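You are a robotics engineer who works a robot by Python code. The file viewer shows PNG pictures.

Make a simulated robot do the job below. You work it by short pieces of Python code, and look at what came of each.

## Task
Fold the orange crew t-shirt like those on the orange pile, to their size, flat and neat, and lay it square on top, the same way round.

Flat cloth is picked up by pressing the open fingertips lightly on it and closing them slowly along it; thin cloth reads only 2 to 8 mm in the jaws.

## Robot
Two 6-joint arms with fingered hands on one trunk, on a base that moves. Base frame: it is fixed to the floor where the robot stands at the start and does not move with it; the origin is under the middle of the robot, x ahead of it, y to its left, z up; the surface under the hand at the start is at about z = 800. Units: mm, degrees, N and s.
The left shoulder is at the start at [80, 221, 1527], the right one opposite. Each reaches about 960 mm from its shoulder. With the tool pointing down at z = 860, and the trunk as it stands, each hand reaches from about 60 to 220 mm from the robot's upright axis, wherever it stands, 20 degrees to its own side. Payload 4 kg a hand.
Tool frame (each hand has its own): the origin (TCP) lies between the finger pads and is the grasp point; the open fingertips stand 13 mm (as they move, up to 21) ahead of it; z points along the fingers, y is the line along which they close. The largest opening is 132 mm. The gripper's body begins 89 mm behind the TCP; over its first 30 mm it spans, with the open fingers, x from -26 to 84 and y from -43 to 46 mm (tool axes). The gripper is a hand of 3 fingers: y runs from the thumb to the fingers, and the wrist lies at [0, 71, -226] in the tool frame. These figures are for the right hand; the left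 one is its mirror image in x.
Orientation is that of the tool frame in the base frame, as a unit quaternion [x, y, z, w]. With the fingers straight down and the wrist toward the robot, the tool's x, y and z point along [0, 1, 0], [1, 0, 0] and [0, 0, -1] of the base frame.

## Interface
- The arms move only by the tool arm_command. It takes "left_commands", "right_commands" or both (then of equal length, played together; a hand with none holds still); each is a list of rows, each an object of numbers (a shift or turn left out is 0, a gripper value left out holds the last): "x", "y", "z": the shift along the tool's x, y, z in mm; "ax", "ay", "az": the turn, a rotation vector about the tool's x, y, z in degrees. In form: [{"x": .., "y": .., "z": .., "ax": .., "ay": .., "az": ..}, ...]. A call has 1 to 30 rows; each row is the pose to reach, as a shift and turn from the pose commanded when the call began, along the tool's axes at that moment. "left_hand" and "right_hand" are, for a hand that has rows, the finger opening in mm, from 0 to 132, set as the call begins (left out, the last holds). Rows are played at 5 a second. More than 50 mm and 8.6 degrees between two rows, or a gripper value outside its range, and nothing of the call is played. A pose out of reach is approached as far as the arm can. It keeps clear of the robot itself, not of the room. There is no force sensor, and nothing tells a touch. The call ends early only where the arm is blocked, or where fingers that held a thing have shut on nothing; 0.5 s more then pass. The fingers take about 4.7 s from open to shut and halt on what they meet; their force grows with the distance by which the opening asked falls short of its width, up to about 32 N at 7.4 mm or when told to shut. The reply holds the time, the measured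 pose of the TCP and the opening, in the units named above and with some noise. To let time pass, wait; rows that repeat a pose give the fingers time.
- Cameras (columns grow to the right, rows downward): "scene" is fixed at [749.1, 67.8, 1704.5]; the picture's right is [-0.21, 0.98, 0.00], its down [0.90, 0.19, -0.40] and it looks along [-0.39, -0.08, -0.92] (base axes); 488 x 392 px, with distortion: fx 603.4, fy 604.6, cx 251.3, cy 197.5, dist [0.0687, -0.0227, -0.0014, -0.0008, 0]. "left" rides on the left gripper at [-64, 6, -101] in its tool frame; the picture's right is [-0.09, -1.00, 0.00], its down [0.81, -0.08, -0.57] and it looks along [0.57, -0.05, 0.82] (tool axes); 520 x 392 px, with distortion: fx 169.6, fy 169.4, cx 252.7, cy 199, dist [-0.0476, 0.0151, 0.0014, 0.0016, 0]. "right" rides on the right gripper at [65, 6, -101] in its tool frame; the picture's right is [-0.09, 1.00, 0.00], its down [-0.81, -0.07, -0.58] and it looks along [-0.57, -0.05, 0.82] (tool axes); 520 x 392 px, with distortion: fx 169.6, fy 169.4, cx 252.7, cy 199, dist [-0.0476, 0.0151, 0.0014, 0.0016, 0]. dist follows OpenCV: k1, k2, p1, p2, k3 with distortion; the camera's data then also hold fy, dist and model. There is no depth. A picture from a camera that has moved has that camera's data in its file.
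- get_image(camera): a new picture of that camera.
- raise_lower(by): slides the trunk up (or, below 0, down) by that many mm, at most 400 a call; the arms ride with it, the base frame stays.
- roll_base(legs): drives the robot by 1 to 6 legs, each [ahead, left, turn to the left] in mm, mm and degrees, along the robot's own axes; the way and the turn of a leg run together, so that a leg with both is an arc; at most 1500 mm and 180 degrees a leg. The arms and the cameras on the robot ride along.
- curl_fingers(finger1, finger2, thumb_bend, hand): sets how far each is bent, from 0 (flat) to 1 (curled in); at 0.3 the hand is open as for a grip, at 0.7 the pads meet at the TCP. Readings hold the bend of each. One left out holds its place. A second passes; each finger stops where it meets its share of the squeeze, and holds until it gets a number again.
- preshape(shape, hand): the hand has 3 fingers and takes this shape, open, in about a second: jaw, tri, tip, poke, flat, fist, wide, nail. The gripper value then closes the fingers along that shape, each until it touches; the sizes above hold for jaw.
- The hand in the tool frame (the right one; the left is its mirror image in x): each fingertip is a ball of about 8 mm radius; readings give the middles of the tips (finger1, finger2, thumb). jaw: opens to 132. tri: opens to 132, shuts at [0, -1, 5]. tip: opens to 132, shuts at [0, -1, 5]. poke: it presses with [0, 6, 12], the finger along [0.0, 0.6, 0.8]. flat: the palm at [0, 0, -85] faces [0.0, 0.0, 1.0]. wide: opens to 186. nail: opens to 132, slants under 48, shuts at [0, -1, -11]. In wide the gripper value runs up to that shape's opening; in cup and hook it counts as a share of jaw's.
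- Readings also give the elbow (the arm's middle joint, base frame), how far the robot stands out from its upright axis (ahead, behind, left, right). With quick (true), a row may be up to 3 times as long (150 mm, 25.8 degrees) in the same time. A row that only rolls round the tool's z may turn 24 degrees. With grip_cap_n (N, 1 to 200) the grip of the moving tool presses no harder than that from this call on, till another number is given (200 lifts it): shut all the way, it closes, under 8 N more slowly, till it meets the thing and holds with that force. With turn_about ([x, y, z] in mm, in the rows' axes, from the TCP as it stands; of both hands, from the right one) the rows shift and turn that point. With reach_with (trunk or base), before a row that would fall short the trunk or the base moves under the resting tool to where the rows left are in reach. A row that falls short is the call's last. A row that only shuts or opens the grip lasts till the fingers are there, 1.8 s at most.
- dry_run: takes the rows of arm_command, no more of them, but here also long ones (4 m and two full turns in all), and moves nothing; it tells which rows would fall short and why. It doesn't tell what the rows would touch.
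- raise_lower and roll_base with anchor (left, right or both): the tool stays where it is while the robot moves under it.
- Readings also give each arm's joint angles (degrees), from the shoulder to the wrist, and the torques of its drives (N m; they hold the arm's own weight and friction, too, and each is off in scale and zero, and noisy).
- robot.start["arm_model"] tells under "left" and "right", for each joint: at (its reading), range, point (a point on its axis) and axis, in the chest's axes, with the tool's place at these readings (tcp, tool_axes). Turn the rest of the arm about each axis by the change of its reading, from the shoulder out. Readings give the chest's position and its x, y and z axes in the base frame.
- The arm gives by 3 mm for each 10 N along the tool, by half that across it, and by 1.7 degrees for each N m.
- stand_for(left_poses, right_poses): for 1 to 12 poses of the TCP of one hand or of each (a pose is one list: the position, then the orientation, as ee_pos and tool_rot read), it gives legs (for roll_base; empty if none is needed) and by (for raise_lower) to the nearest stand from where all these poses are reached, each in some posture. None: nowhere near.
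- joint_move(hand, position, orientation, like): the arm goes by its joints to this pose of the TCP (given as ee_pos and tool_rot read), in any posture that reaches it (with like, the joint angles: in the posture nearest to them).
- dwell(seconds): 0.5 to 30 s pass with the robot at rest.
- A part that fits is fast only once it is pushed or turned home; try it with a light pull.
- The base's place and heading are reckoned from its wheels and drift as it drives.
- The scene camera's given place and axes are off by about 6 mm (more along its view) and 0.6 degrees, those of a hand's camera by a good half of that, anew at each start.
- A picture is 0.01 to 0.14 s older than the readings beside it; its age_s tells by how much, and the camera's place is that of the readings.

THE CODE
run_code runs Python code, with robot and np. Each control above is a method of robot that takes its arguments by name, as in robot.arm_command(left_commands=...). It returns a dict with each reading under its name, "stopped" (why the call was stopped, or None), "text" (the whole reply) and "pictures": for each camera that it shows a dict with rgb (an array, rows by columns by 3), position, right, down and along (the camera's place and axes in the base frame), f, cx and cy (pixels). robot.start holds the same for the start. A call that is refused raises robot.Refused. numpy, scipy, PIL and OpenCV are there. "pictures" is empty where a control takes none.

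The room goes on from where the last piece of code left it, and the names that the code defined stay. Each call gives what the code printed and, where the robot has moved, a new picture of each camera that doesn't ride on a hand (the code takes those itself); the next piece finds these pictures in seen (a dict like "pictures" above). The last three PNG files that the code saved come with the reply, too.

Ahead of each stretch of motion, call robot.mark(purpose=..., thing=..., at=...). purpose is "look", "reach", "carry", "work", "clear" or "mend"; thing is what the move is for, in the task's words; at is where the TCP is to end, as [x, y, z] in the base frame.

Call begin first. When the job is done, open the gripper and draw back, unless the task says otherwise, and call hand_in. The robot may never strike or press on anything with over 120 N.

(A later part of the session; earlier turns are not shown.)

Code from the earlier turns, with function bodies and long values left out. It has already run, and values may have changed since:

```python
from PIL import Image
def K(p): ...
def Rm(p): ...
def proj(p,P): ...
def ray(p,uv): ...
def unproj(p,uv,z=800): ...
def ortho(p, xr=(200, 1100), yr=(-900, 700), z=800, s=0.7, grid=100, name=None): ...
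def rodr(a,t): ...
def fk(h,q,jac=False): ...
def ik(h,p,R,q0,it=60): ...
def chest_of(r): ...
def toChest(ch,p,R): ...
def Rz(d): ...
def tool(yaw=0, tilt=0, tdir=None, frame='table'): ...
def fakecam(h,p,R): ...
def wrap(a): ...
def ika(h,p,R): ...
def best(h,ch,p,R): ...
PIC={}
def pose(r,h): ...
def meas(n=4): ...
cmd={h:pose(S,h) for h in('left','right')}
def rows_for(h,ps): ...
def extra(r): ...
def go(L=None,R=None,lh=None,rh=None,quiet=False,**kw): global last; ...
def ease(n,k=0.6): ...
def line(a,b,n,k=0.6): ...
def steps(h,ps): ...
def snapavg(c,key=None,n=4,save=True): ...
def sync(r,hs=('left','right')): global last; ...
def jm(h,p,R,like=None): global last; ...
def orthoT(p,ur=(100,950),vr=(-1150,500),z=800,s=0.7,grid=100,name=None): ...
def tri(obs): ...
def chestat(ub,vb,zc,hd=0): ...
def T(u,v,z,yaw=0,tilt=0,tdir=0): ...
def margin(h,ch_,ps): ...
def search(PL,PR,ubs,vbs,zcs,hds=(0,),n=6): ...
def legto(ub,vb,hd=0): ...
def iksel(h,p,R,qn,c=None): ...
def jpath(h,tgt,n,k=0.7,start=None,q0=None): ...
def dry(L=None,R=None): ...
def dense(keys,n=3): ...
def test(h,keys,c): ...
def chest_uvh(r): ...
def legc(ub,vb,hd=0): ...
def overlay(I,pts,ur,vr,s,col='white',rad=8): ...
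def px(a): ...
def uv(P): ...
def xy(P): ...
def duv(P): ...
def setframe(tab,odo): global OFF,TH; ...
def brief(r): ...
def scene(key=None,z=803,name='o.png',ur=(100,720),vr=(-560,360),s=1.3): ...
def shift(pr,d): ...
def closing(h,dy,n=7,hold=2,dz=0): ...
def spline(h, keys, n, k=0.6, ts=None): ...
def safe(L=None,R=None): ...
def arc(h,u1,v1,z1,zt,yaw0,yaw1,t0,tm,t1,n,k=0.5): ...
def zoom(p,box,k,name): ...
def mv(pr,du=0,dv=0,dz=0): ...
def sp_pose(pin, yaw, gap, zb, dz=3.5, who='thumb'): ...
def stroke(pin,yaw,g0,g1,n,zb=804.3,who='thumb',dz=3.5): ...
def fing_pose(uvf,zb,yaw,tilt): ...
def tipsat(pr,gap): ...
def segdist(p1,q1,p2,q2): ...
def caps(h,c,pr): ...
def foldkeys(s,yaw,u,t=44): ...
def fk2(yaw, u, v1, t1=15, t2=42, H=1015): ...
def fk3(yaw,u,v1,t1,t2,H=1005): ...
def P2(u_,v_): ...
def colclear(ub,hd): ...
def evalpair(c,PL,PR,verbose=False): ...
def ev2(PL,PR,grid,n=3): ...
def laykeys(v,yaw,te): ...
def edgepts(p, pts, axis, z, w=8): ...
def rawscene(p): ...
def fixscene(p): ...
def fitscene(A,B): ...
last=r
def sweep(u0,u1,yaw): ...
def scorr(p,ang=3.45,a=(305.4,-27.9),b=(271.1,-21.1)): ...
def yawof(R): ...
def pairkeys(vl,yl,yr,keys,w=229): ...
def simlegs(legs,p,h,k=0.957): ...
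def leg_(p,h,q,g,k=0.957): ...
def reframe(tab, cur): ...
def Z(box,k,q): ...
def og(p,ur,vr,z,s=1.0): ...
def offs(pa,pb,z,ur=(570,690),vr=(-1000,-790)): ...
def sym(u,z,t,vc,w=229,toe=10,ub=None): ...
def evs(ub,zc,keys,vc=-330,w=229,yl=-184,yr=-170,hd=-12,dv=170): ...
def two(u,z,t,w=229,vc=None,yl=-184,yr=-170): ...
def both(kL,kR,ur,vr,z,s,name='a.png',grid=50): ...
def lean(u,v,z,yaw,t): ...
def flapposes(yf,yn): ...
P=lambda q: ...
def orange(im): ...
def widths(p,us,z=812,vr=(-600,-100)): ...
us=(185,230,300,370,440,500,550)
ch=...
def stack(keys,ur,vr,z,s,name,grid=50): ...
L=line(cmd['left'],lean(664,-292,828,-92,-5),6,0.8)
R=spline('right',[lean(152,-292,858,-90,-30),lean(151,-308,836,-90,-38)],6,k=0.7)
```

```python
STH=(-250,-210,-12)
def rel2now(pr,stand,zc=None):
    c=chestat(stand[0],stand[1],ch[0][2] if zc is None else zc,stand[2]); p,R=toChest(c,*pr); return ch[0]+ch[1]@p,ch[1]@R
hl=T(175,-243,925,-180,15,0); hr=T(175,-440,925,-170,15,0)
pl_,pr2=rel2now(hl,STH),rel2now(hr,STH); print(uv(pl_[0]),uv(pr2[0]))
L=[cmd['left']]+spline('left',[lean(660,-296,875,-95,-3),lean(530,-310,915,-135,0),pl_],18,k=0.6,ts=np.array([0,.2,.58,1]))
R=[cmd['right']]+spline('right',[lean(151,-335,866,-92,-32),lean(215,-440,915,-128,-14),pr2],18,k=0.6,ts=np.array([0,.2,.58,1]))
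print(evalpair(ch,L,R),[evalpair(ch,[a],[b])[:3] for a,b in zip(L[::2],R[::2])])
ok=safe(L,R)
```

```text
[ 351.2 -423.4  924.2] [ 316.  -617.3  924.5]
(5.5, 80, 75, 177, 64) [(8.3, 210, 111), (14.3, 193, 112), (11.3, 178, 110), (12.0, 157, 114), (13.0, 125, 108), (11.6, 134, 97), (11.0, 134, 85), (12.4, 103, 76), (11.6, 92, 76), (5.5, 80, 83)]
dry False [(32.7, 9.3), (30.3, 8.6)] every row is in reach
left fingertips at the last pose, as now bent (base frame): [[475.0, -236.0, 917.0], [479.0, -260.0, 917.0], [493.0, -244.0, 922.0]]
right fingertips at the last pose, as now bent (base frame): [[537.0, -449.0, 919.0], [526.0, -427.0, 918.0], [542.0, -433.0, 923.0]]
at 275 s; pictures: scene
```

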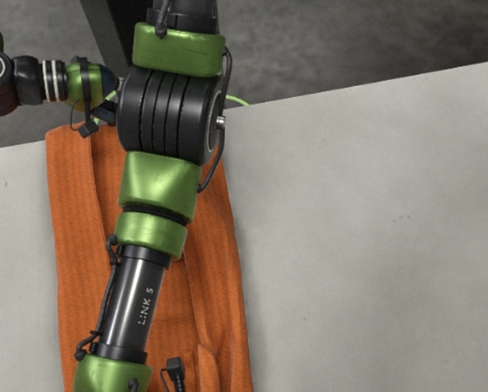

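```python
L=[cmd['left']]+spline('left',[lean(660,-296,875,-95,-3),lean(530,-325,915,-138,0),pl_],21,k=0.6,ts=np.array([0,.2,.58,1]))
R=[cmd['right']]+spline('right',[lean(151,-335,866,-92,-32),lean(215,-450,915,-130,-14),pr2],21,k=0.6,ts=np.array([0,.2,.58,1]))
if safe(L,R):
    robot.mark(purpose='mend',thing='orange t-shirt, let go of the left flap and reach for the hem',at=list(map(float,hl[0])))
    r=go(L,R,lh=30,rh=30)
    pl=snapavg('left','p0L',save=False); pr_=snapavg('right','p0R',save=False)
    p0_,h0_=chest_uvh(last); legs=[leg_(p0_,h0_,STH[:2],STH[2],k=0.98)]; print(legs)
    r=robot.roll_base(legs=legs); sync(r); ch=chest_of(last); brief(r); extra(r)
    pl=snapavg('left','p1L'); pr_=snapavg('right','p1R'); pS=snapavg('scene','p1S')
```

```text
dry True [(28.3, 7.8), (26.4, 7.3)] 
t 280.8 stopped None chest [ -60.  -317.9 1384.9] -22.293789759853308
  left uvz [ 350.3 -424.4  924.1] err [-0.9 -1.  -0.1] 0.3deg gap 30.4 tips [[-12.0, 22.8, 4.7], [12.1, 22.9, 5.0], [-0.1, -25.2, 4.1]] q [-41.3, -11.2, 0.0, 127.0, -42.0, -79.1, -132.7] tq [-0.14, 5.1, 0.04, 8.04, -0.39, 0.55, 0.1]
  right uvz [ 315.9 -619.5  924.3] err [-0.2 -2.2 -0.2] 0.1deg gap 30.8 tips [[12.4, 22.9, 5.3], [-12.1, 23.2, 5.9], [0.1, -24.5, 3.8]] q [-10.1, -14.8, 0.0, 130.1, 9.0, -61.2, 166.7] tq [0.83, 5.11, -1.75, 8.28, -0.31, 0.13, 0.01]
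["left joints allow a turn about the tool's z of: [30.0, -50.0]", "right joints allow a turn about the tool's z of: [0.0, -90.0]"]
[[-213.6, 47.2, 10.5]]
t 283.3 stopped None chest [-250.9 -208.6 1384.9] -11.151392353309946
  left uvz [ 172.  -234.4  923.8] err [0. 0. 0.] 0.0deg gap 30.4 tips [[-12.0, 22.8, 4.7], [12.1, 22.9, 5.0], [-0.1, -25.2, 4.1]] q [-41.4, -11.1, 0.0, 126.9, -42.0, -79.2, -132.6] tq [-0.48, 5.79, 0.17, 7.76, -0.49, 0.43, 0.1]
  right uvz [ 176.  -431.7  924. ] err [0. 0. 0.] 0.0deg gap 30.8 tips [[12.4, 22.9, 5.3], [-12.1, 23.2, 5.9], [0.1, -24.5, 3.8]] q [-10.1, -14.8, 0.0, 130.1, 9.1, -61.2, 166.7] tq [0.37, 4.94, -1.65, 8.02, -0.37, 0.15, 0.06]
at 283 s; pictures: scene, left.png, right.png, scene.png
```

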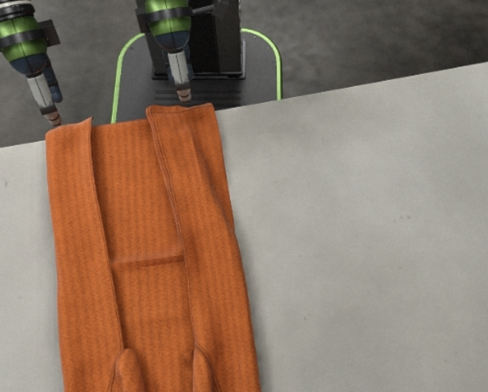

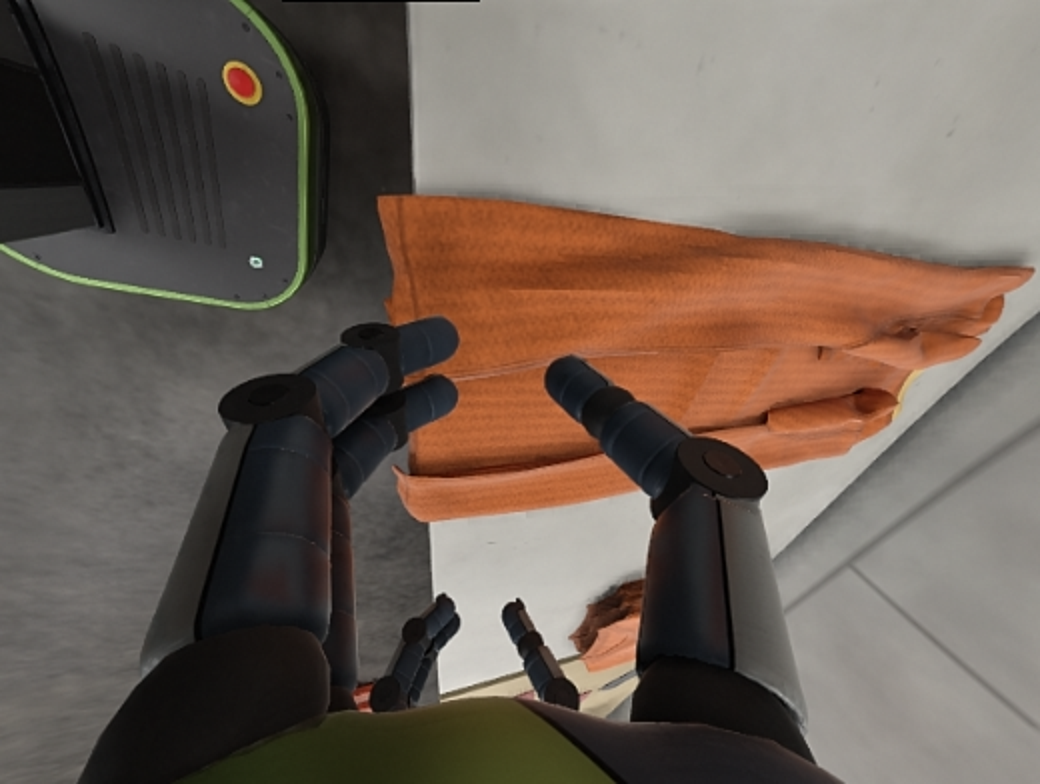

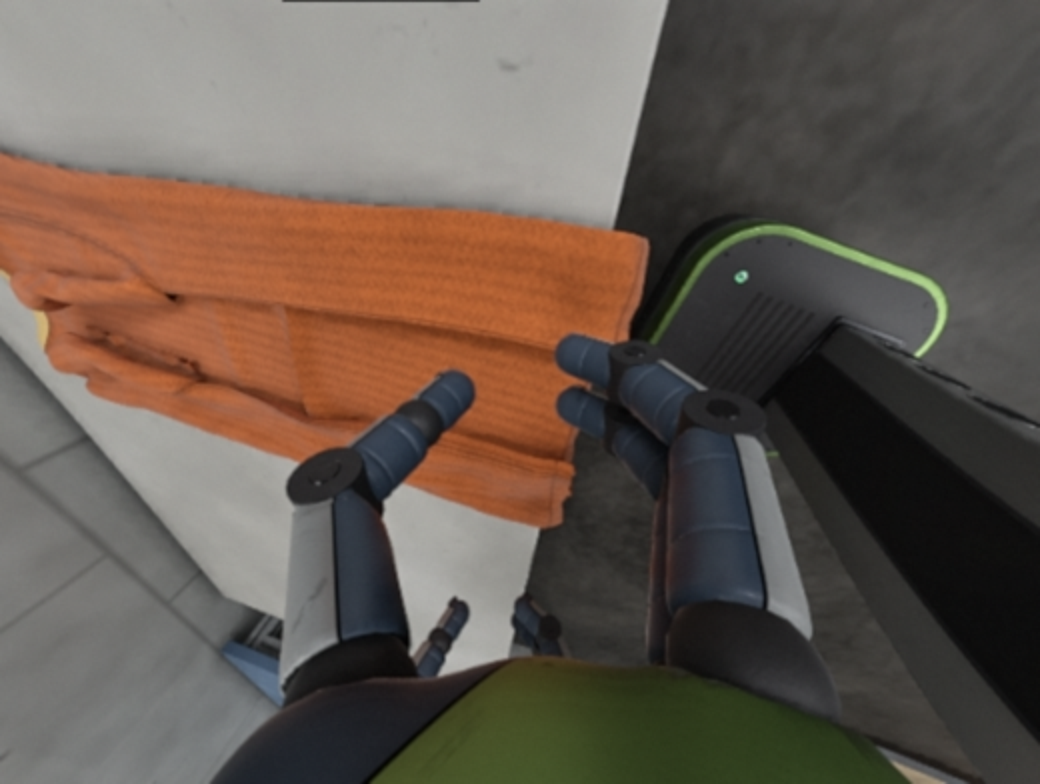

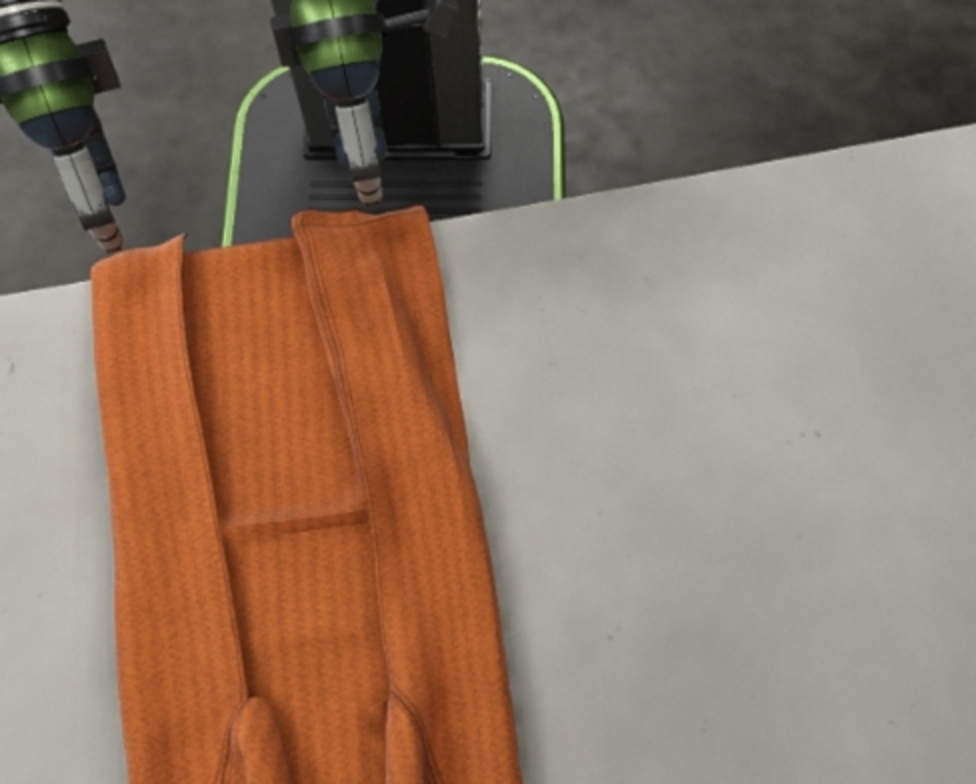

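```python
pL,pR=PIC['p1L'],PIC['p1R']
eF=uv(edgepts(pL,[(410,20),(412,100),(414,170),(431,560),(436,650)],1,800,w=3)); print(eF)
eF2=uv(edgepts(pR,[(663,20),(645,100),(620,210),(535,560)],1,800,w=3)); print(eF2)
print(widths(PIC['p1S'],(185,230,300,370,440,500,550)))
both('p1L','p1R',(100,830),(-580,-120),812,1.15)
stack(('p0L','p0R'),(480,830),(-560,-150),812,1.3,'b.png')
```

```text
[[ 146.6 -118.5  800. ]
 [ 146.8 -145.9  800. ]
 [ 146.4 -175.2  800. ]
 [ 149.1 -555.6  800. ]
 [ 156.6 -839.1  800. ]]
[[ 149.3 -555.1  800. ]
 [ 149.1 -528.2  800. ]
 [ 148.5 -480.   800. ]
 [ 145.7 -116.7  800. ]]
[(185, -190, -476, 286), (230, -192, -479, 287), (300, -198, -480, 282), (370, -203, -480, 277), (440, -206, -485, 279), (500, -209, -489, 280), (550, -214, -489, 275)]
at 283 s; pictures: a.png, b.png
```

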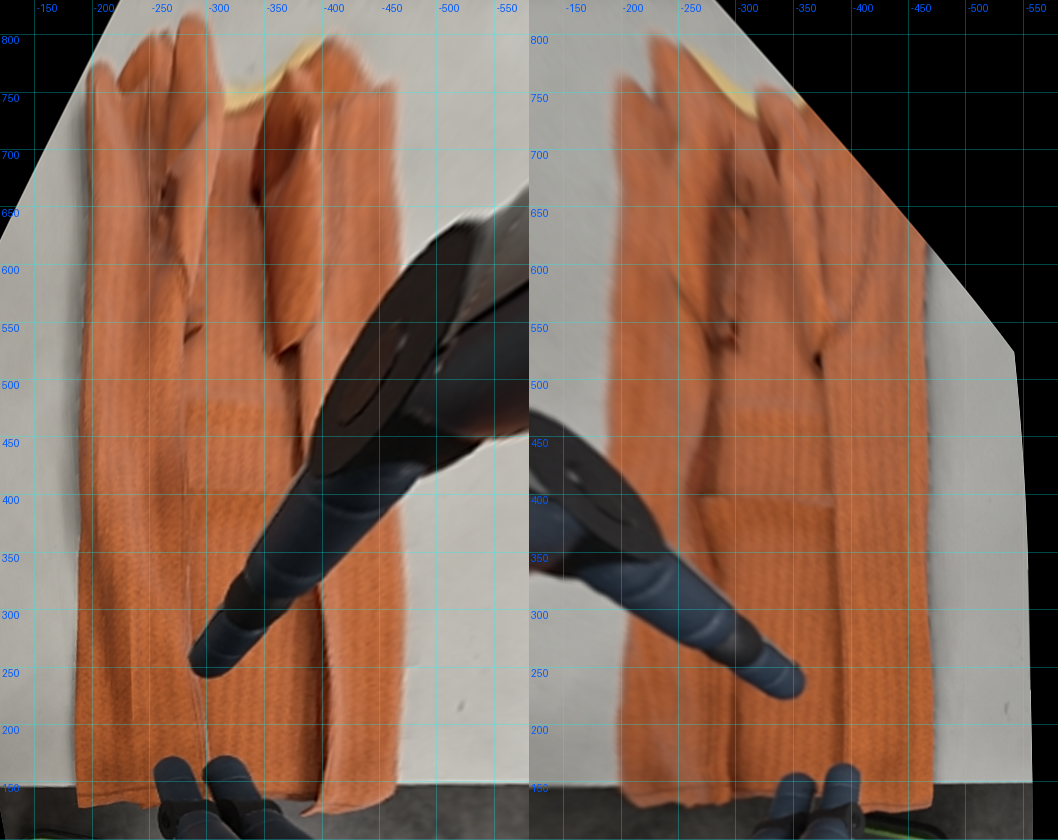

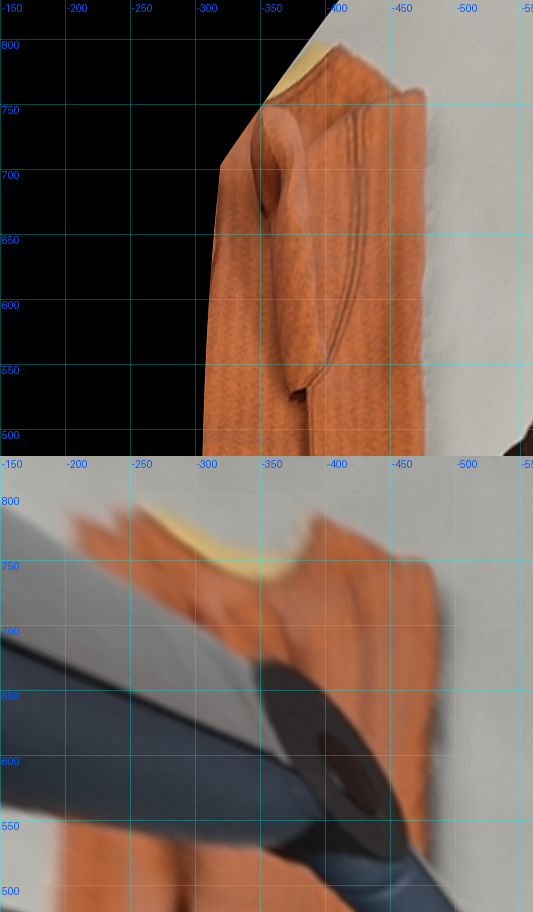

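```python
def hem(u,z,t): return T(u,-220,z,-180,t,0),T(u,-438,z,-171,t,0)
ks=[hem(128,860,28),hem(122,822,35),hem(140,815,35)]
L=spline('left',[k[0] for k in ks],11,k=0.8); R=spline('right',[k[1] for k in ks],11,k=0.8)
print(evalpair(ch,L,R)); print(tipsat(L[-1],36),tipsat(R[-1],36))
if safe(L,R) and evalpair(ch,L,R)[2]>5:
    robot.mark(purpose='reach',thing='orange t-shirt, hem with both flaps',at=list(map(float,L[-1][0])))
    r=go(L,R,lh=36,rh=36)
    pl=snapavg('left','p2L'); pr_=snapavg('right','p2R')
```

```text
(5.9, 82, 62, 697, 46)
[[ 121.2 -232.   795.7]
 [ 121.2 -208.   795.7]
 [ 164.4 -220.   827.2]] [[ 123.  -454.   797. ]
 [ 119.9 -430.3  794.8]
 [ 164.1 -433.8  827. ]]
dry True [(15.8, 2.8), (16.0, 2.8)] 
t 286.9 stopped None chest [-252.4 -208.  1384.9] -11.151392353309946
  left uvz [ 139.5 -220.3  815.1] err [-0.5 -0.3  0.1] 0.2deg gap 35.7 tips [[-12.1, 26.2, 5.2], [12.4, 26.6, 4.6], [-0.9, -27.7, 3.5]] q [-57.4, -22.5, 0.0, 108.1, -75.6, -68.2, -91.1] tq [-1.11, 2.29, 0.23, 7.26, -0.86, -0.02, 0.19]
  right uvz [ 139.4 -437.6  815.6] err [-0.6  0.4  0.6] 0.4deg gap 36.5 tips [[12.5, 26.1, 5.2], [-11.8, 26.1, 5.1], [-0.3, -26.7, 4.3]] q [-8.5, -31.5, 0.0, 113.7, 46.4, -11.2, 126.5] tq [0.16, -0.58, -1.93, 8.08, -0.38, 0.14, 0.06]
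["left joints allow a turn about the tool's z of: [50.0, -90.0]", "right joints allow a turn about the tool's z of: [0.0, -340.0]"]
at 287 s; pictures: scene, left.png, right.png
```

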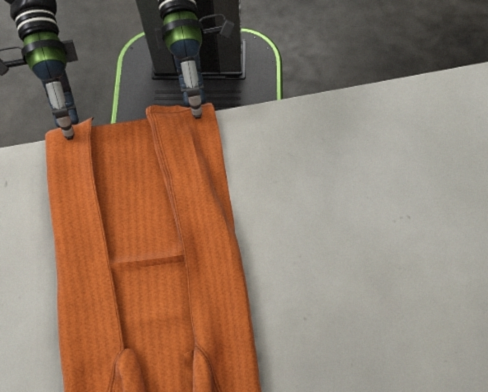

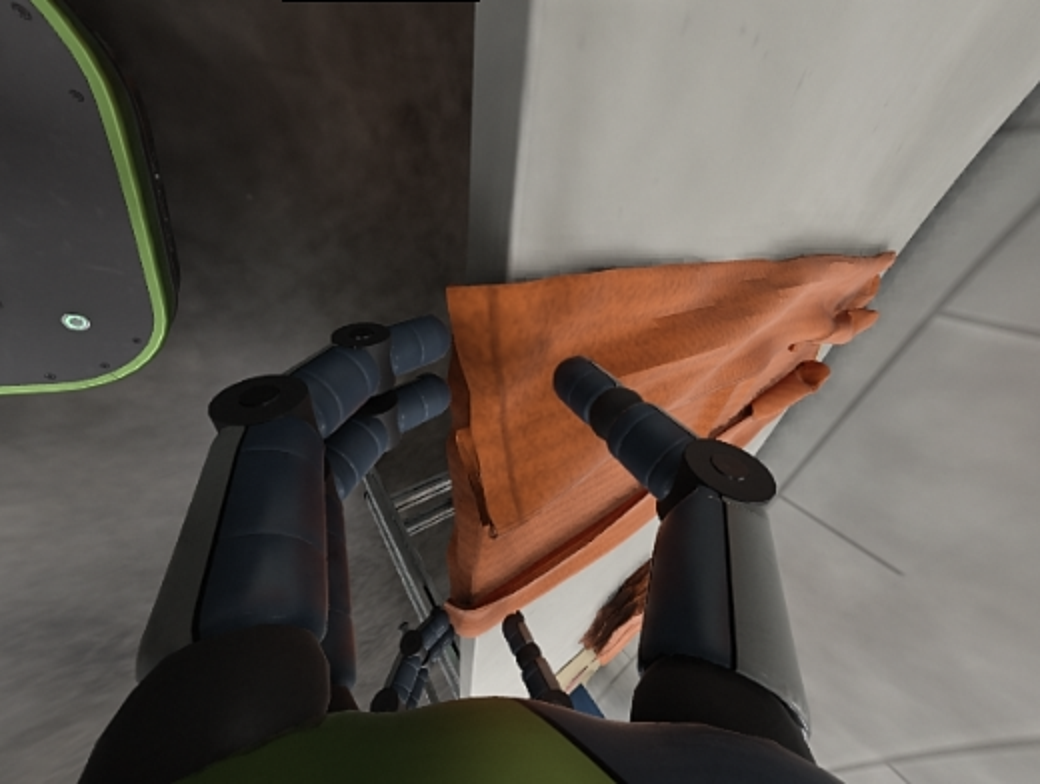

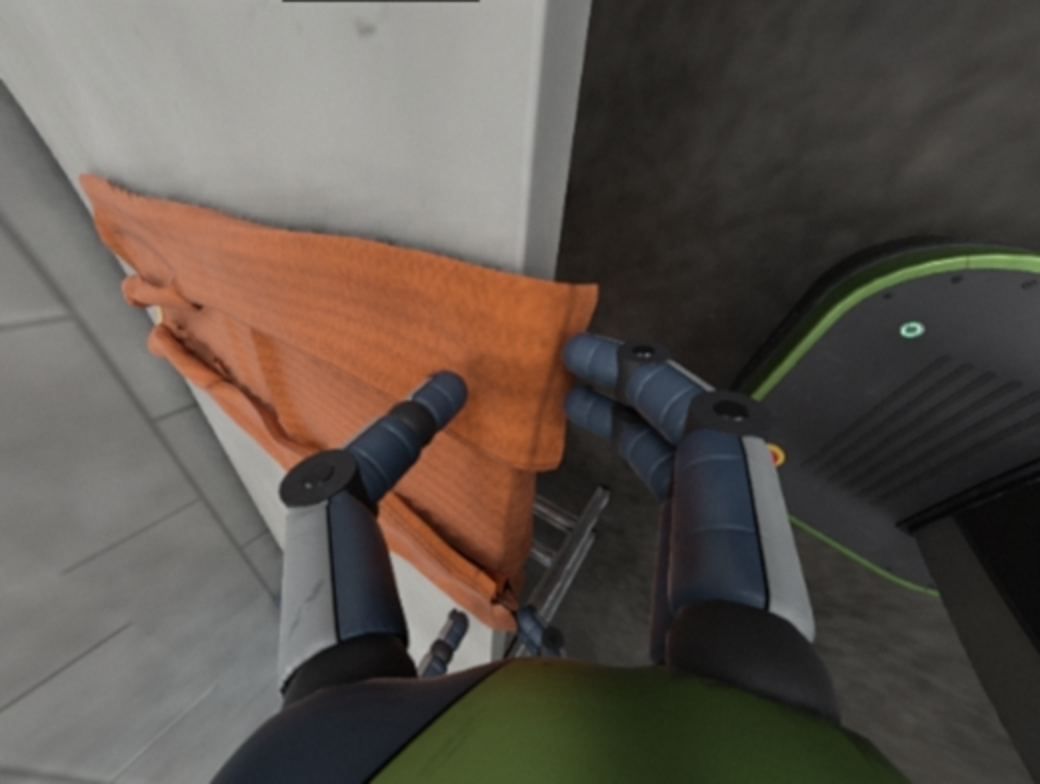

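```python
zoom(PIC['p2R'],(225,270,305,335),6,'a.png')
ks=[hem(137,810,35),hem(139,806,35),hem(144,806,35)]
r=go([k[0] for k in ks],[k[1] for k in ks])
pl=snapavg('left','p3L',save=False); pr_=snapavg('right','p3R',save=False)
I=Image.new('RGB',(1040,900))
I.paste(Image.fromarray(pl['rgb'][120:345,180:310]).resize((520,900),Image.BICUBIC),(0,0))
I.paste(Image.fromarray(pr_['rgb'][120:345,200:330]).resize((520,900),Image.BICUBIC),(520,0)); I.save('b.png')
```

```text
t 288.0 stopped None chest [-252.1 -208.1 1384.9] -11.15282701871123
  left uvz [ 143.7 -220.1  805.9] err [-0.3 -0.1 -0.1] 0.2deg gap 35.7 tips [[-12.1, 26.2, 5.2], [12.4, 26.6, 4.6], [-0.9, -27.7, 3.5]] q [-56.5, -22.1, 0.0, 106.3, -76.1, -66.9, -90.0] tq [0.09, 2.3, 0.23, 7.58, -0.81, 0.14, 0.09]
  right uvz [ 142.8 -437.9  806.2] err [-1.2  0.1  0.2] 0.4deg gap 36.5 tips [[12.5, 26.1, 5.2], [-11.8, 26.1, 5.1], [-0.3, -26.7, 4.3]] q [-8.5, -30.6, 0.0, 111.6, 51.3, -10.4, 121.5] tq [0.66, -0.06, -1.65, 8.26, -0.45, 0.04, 0.07]
["left joints allow a turn about the tool's z of: [50.0, -90.0]", "right joints allow a turn about the tool's z of: [0.0, -340.0]"]
at 288 s; pictures: scene, a.png, b.png
```

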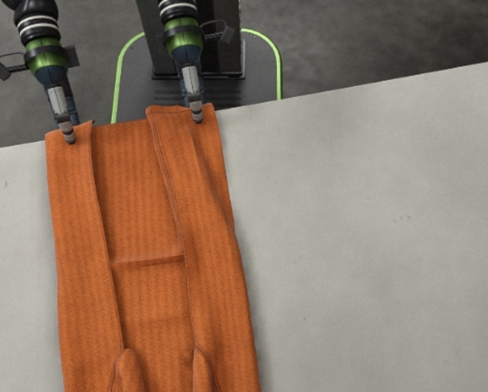

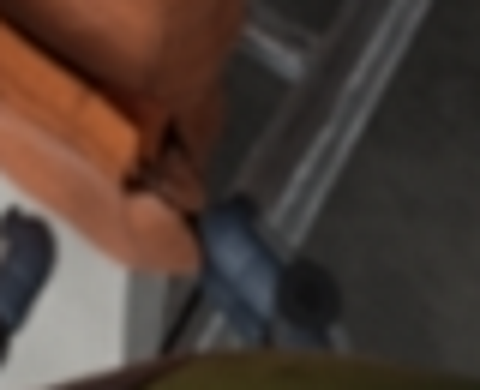

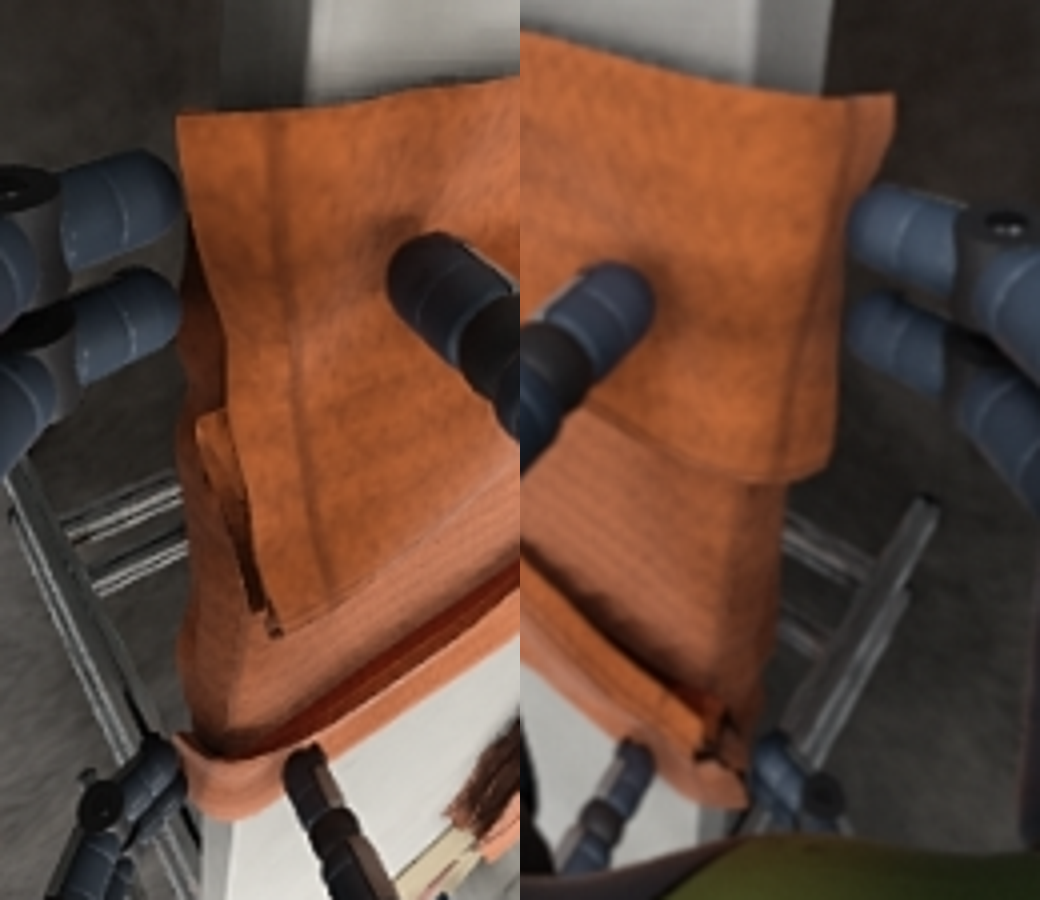

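```python
def edge_uz(p,q,v):
    # line in the (u,z) plane on which the edge seen at pixel q lies
    o=uv(p['position']); d=duv(ray(p,[q])[0]); t=(v-o[1])/d[1]; return (o+t*d).round(1)
for nm,p,qs in(('p3L',PIC['p3L'],[(180+178/4,120+115/4),(180+183/4,120+330/4),(180+190/4,120+560/4),(180+180/4,120+660/4)]),
               ('p3R',PIC['p3R'],[(200+(893-520)/4,120+95/4),(200+(845-520)/4,120+270/4),(200+(832-520)/4,120+460/4),(200+(783-520)/4,120+520/4),(200+(778-520)/4,120+630/4)]),
               ('p1L',PIC['p1L'],px([(378,197),(392,270),(409,450)])),('p1R',PIC['p1R'],px([(648,239),(633,318),(573,445)]))):
    print(nm,uv(p['position']))
    for q in qs: print('   ',[uv(unproj(p,[q],z))[0].round().tolist() for z in(780,790,800,810)])
```

```text
p3L [  81.2 -154.9  885.3]
    [[135.0, -196.0, 780.0], [130.0, -192.0, 790.0], [125.0, -188.0, 800.0], [120.0, -184.0, 810.0]]
    [[136.0, -243.0, 780.0], [131.0, -235.0, 790.0], [126.0, -226.0, 800.0], [121.0, -218.0, 810.0]]
    [[138.0, -327.0, 780.0], [133.0, -310.0, 790.0], [128.0, -294.0, 800.0], [122.0, -278.0, 810.0]]
    [[135.0, -380.0, 780.0], [130.0, -358.0, 790.0], [125.0, -337.0, 800.0], [120.0, -316.0, 810.0]]
p3R [  87.6 -501.6  891.3]
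    [[129.0, -469.0, 780.0], [125.0, -472.0, 790.0], [122.0, -475.0, 800.0], [118.0, -478.0, 810.0]]
    [[132.0, -433.0, 780.0], [128.0, -439.0, 790.0], [124.0, -445.0, 800.0], [120.0, -451.0, 810.0]]
    [[126.0, -382.0, 780.0], [123.0, -392.0, 790.0], [119.0, -403.0, 800.0], [116.0, -414.0, 810.0]]
    [[136.0, -351.0, 780.0], [132.0, -365.0, 790.0], [128.0, -378.0, 800.0], [123.0, -392.0, 810.0]]
    [[132.0, -301.0, 780.0], [128.0, -319.0, 790.0], [124.0, -337.0, 800.0], [120.0, -355.0, 810.0]]
p1L [ 139.5 -170.  1020. ]
    [[127.0, -191.0, 780.0], [127.0, -190.0, 790.0], [128.0, -189.0, 800.0], [128.0, -188.0, 810.0]]
    [[132.0, -233.0, 780.0], [132.0, -231.0, 790.0], [133.0, -228.0, 800.0], [133.0, -225.0, 810.0]]
    [[135.0, -396.0, 780.0], [135.0, -387.0, 790.0], [135.0, -377.0, 800.0], [135.0, -368.0, 810.0]]
p1R [ 155.3 -495.5 1022.4]
    [[125.0, -465.0, 780.0], [127.0, -467.0, 790.0], [128.0, -468.0, 800.0], [129.0, -469.0, 810.0]]
    [[120.0, -414.0, 780.0], [121.0, -418.0, 790.0], [122.0, -421.0, 800.0], [124.0, -424.0, 810.0]]
    [[135.0, -288.0, 780.0], [136.0, -296.0, 790.0], [137.0, -305.0, 800.0], [138.0, -313.0, 810.0]]
at 288 s; pictures: none, as the robot has not moved
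```

```python
def byfing(uf,zf,gap,t=35):
    # TCP pose that puts the finger balls at (uf,zf)
    a=np.radians(t); g=gap/2+8.5
    return hem(uf+g*np.cos(a)-5*np.sin(a),zf+g*np.sin(a)+5*np.cos(a),t)
G=66
ks=[byfing(116,773,G),byfing(125,767,G),byfing(135,770,G),byfing(136.5,781,G),byfing(136.5,792,G),byfing(136.5,796,G)]
print([tipsat(k[0],G)[[0,2]][:,[0,2]].round().tolist() for k in ks])
L=[k[0] for k in ks]; R=[k[1] for k in ks]
if safe(L,R):
    r=go(L,R,lh=G,rh=G)
    pl=snapavg('left','p4L',save=False); pr_=snapavg('right','p4R',save=False)
    I=Image.new('RGB',(1040,900))
    I.paste(Image.fromarray(pl['rgb'][110:335,170:300]).resize((520,900),Image.BICUBIC),(0,0))
    I.paste(Image.fromarray(pr_['rgb'][110:335,215:345]).resize((520,900),Image.BICUBIC),(520,0)); I.save('b.png')
```

```text
[[[116.0, 773.0], [184.0, 822.0]], [[125.0, 767.0], [193.0, 816.0]], [[135.0, 770.0], [203.0, 819.0]], [[137.0, 781.0], [204.0, 830.0]], [[137.0, 792.0], [204.0, 841.0]], [[137.0, 796.0], [204.0, 845.0]]]
dry True [(11.1, 0.0), (11.1, 0.0)] 
t 289.8 stopped None chest [-252.1 -208.  1384.9] -11.151392353309946
  left uvz [ 167.2 -220.4  823. ] err [-0.4 -0.4 -0.9] 0.2deg gap 65.7 tips [[-11.8, 40.5, 5.2], [12.5, 41.0, 4.7], [-0.4, -41.4, 3.2]] q [-51.3, -21.0, 0.0, 108.4, -74.4, -62.8, -94.9] tq [0.2, 2.63, 0.07, 8.1, -0.84, 0.24, 0.1]
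  right uvz [ 166.6 -438.   823.9] err [-1.  0.  0.] 0.4deg gap 65.4 tips [[11.5, 41.0, 4.9], [-12.2, 40.9, 4.8], [-0.1, -42.1, 3.9]] q [-8.8, -27.7, 0.0, 113.0, 35.9, -13.5, 137.3] tq [0.05, 0.48, -1.8, 8.59, -0.49, 0.27, 0.06]
["left joints allow a turn about the tool's z of: [40.0, -90.0]", "right joints allow a turn about the tool's z of: [0.0, 0.0]"]
at 290 s; pictures: scene, b.png
```

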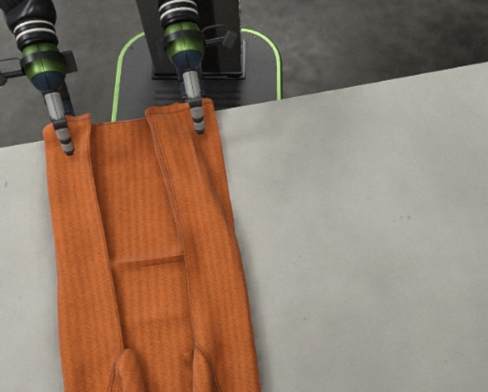

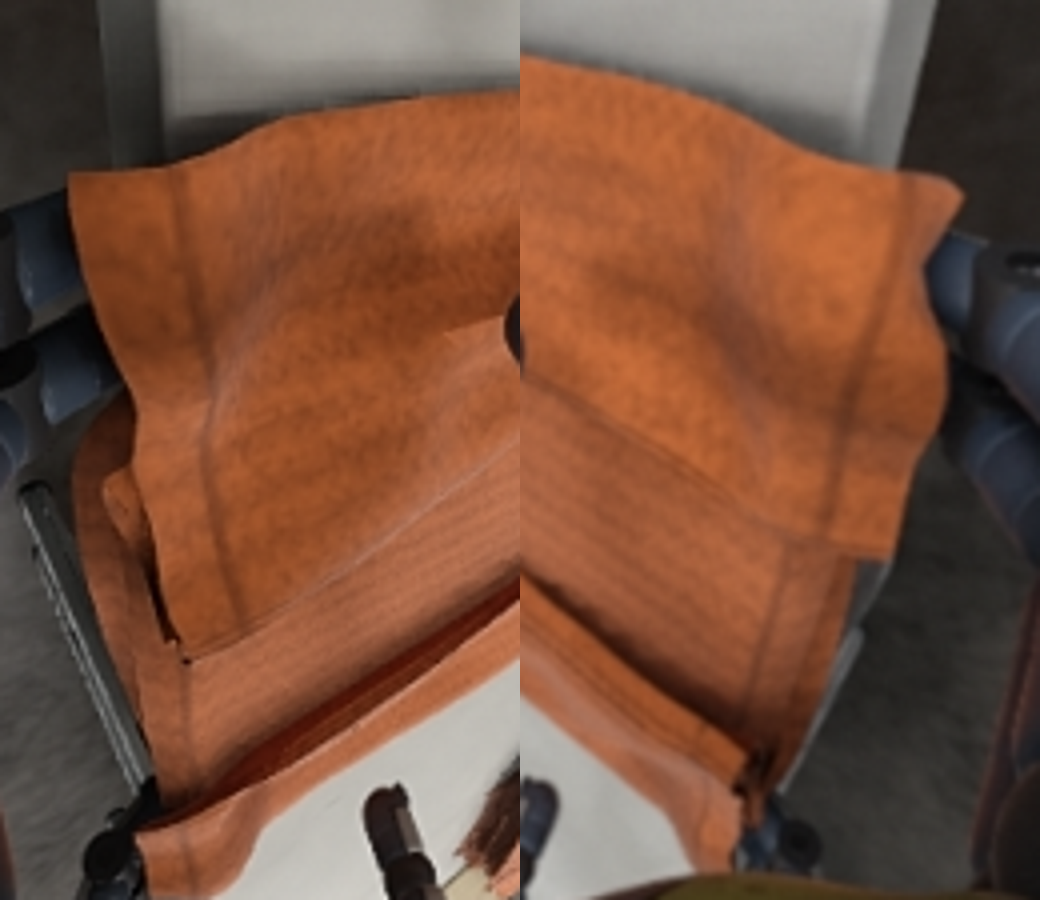

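```python
e=byfing(135,806,0)
def ramp(a,b,ts): return [(a[0]+(b[0]-a[0])*t,a[1]) for t in ts]
ts=[.2,.3,.39,.48,.57,.66,.75,.84,.92,1,1,1,1]
r=go(ramp(cmd['left'],e[0],ts),ramp(cmd['right'],e[1],ts),lh=0,rh=0,grip_cap_n=15)
pl=snapavg('left','p5L'); pr_=snapavg('right','p5R')
```

```text
t 293.0 stopped None chest [-252.4 -207.9 1384.9] -11.151392353309946
  left uvz [ 139.  -219.5  814.8] err [-0.1  0.5 -0.2] 0.2deg gap 0.0 tips [[-12.0, 5.9, 6.3], [11.8, 7.3, 5.7], [-0.7, -6.3, 5.5]] q [-57.5, -22.7, 0.0, 108.1, -75.6, -68.2, -91.0] tq [-0.36, 1.58, 0.11, 7.37, -0.69, 0.05, 0.13]
  right uvz [ 137.9 -437.4  816.1] err [-1.1  0.6  1.1] 0.3deg gap 0.0 tips [[11.6, 6.4, 6.4], [-12.4, 5.6, 6.0], [-0.7, -9.6, 6.1]] q [-8.6, -31.7, 0.0, 113.9, 46.5, -11.2, 126.4] tq [0.48, -0.67, -1.79, 7.66, -0.42, 0.07, 0.01]
["left joints allow a turn about the tool's z of: [50.0, -90.0]", "right joints allow a turn about the tool's z of: [0.0, -340.0]"]
at 293 s; pictures: scene, left.png, right.png
```

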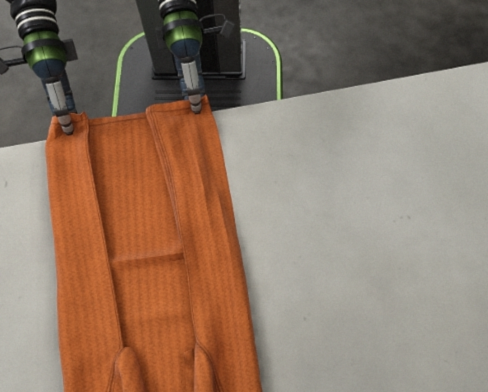

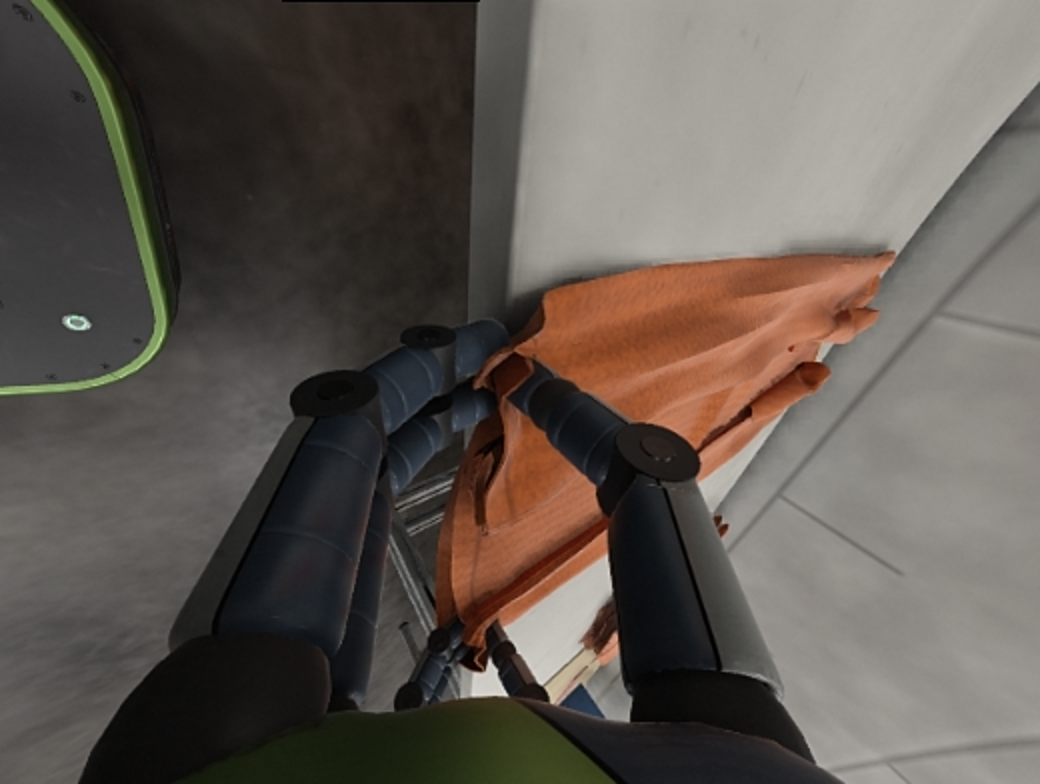

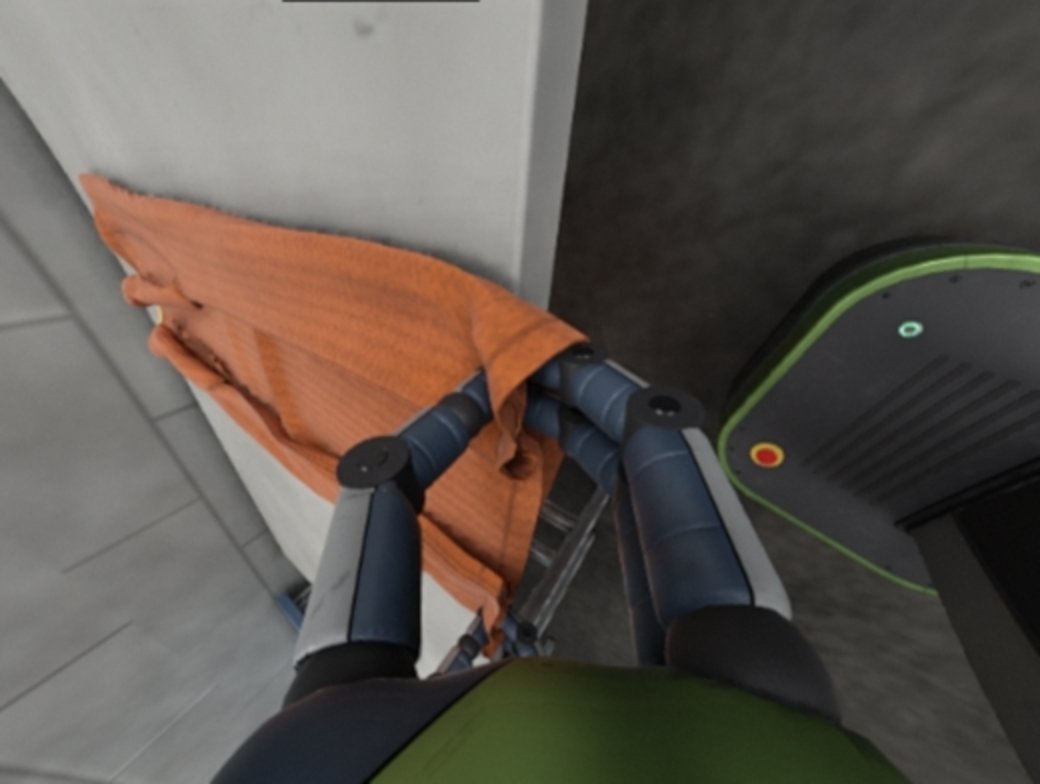

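```python
ch=chest_of(last)
ks=[hem(175,905,20),hem(290,992,0)]
L=spline('left',[k[0] for k in ks],11,k=0.8); R=spline('right',[k[1] for k in ks],11,k=0.8)
print(evalpair(ch,L,R))
if safe(L,R):
    robot.mark(purpose='work',thing='orange t-shirt, hem half folded up to the shoulders',at=list(map(float,T(737,-222,838)[0])))
    r=go(L,R)
    pl=snapavg('left','p6L',n=2); pr_=snapavg('right','p6R',n=2)
```

```text
(0.1, 99, 62, 565, 56)
dry True [(29.6, 4.4), (29.6, 4.4)] 
t 295.9 stopped None chest [-249.3 -208.6 1384.9] -11.151392353309946
  left uvz [ 290.4 -219.8  992.1] err [0.4 0.2 0.1] 0.2deg gap 0.0 tips [[-12.0, 5.9, 6.3], [11.8, 7.3, 5.7], [0.3, -4.1, 4.6]] q [-20.3, 13.1, 0.0, 116.9, -19.8, -94.1, -156.3] tq [0.09, 12.26, 0.33, 6.63, -0.15, 0.45, 0.04]
  right uvz [ 289.6 -437.8  992.6] err [-0.4  0.2  0.6] 0.1deg gap 0.0 tips [[11.6, 6.8, 5.4], [-12.4, 5.6, 6.0], [0.1, -8.1, 4.7]] q [-10.0, 16.6, 0.0, 112.0, 6.5, -89.0, 172.1] tq [0.29, 14.42, -1.89, 7.08, -0.37, -0.02, 0.11]
["left joints allow a turn about the tool's z of: [10.0, -50.0]", "right joints allow a turn about the tool's z of: [0.0, -70.0]"]
at 297 s; pictures: scene, left.png, right.png
```

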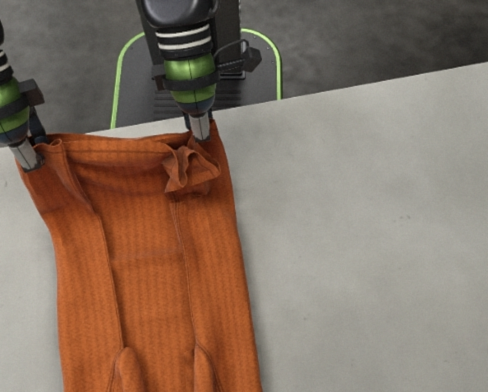

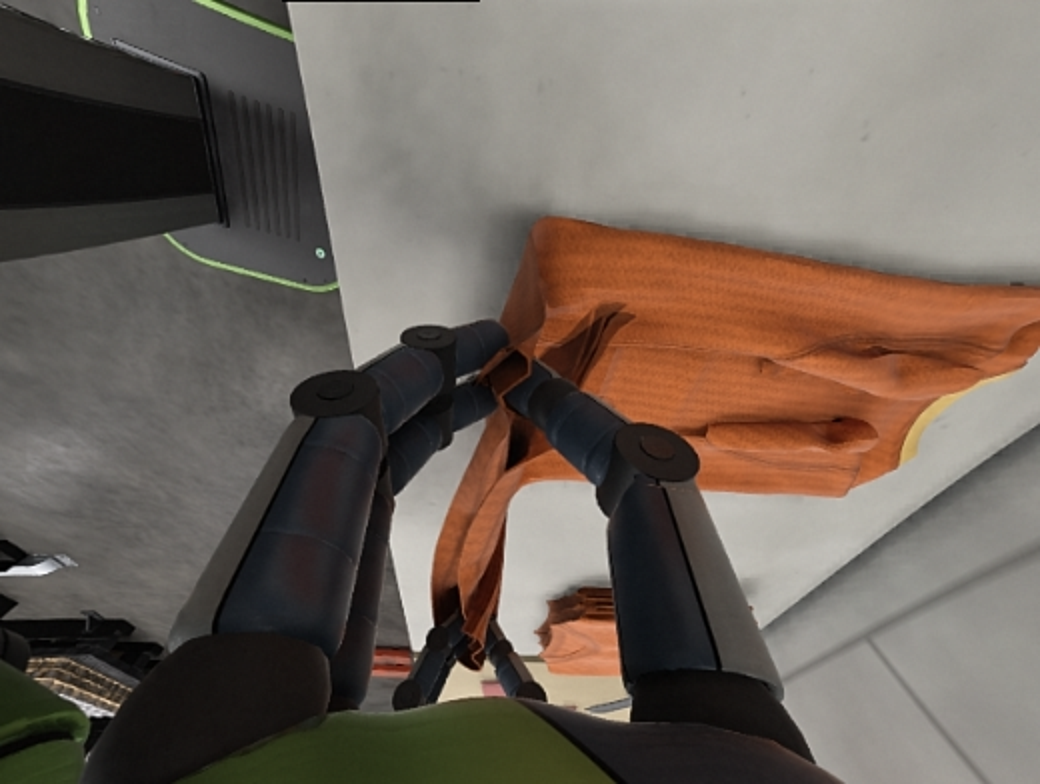

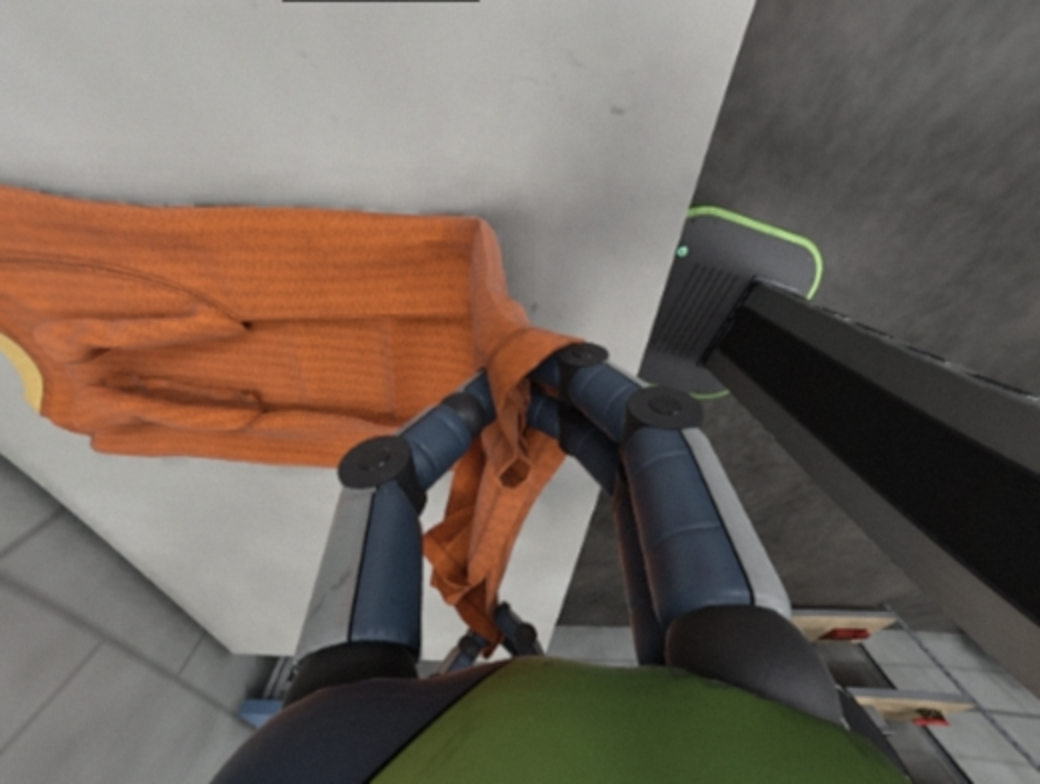

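```python
pS=snapavg('scene','p6S',n=5,save=False)
zoom(pS,(0,100,260,250),4,'a.png')
pl=snapavg('left','p6L',save=False); pr_=snapavg('right','p6R',save=False)
zoom(pl,(205,120,345,260),6,'b.png'); zoom(pr_,(195,200,295,335),6,'c.png')
```

```text
at 297 s; pictures: a.png, b.png, c.png
```

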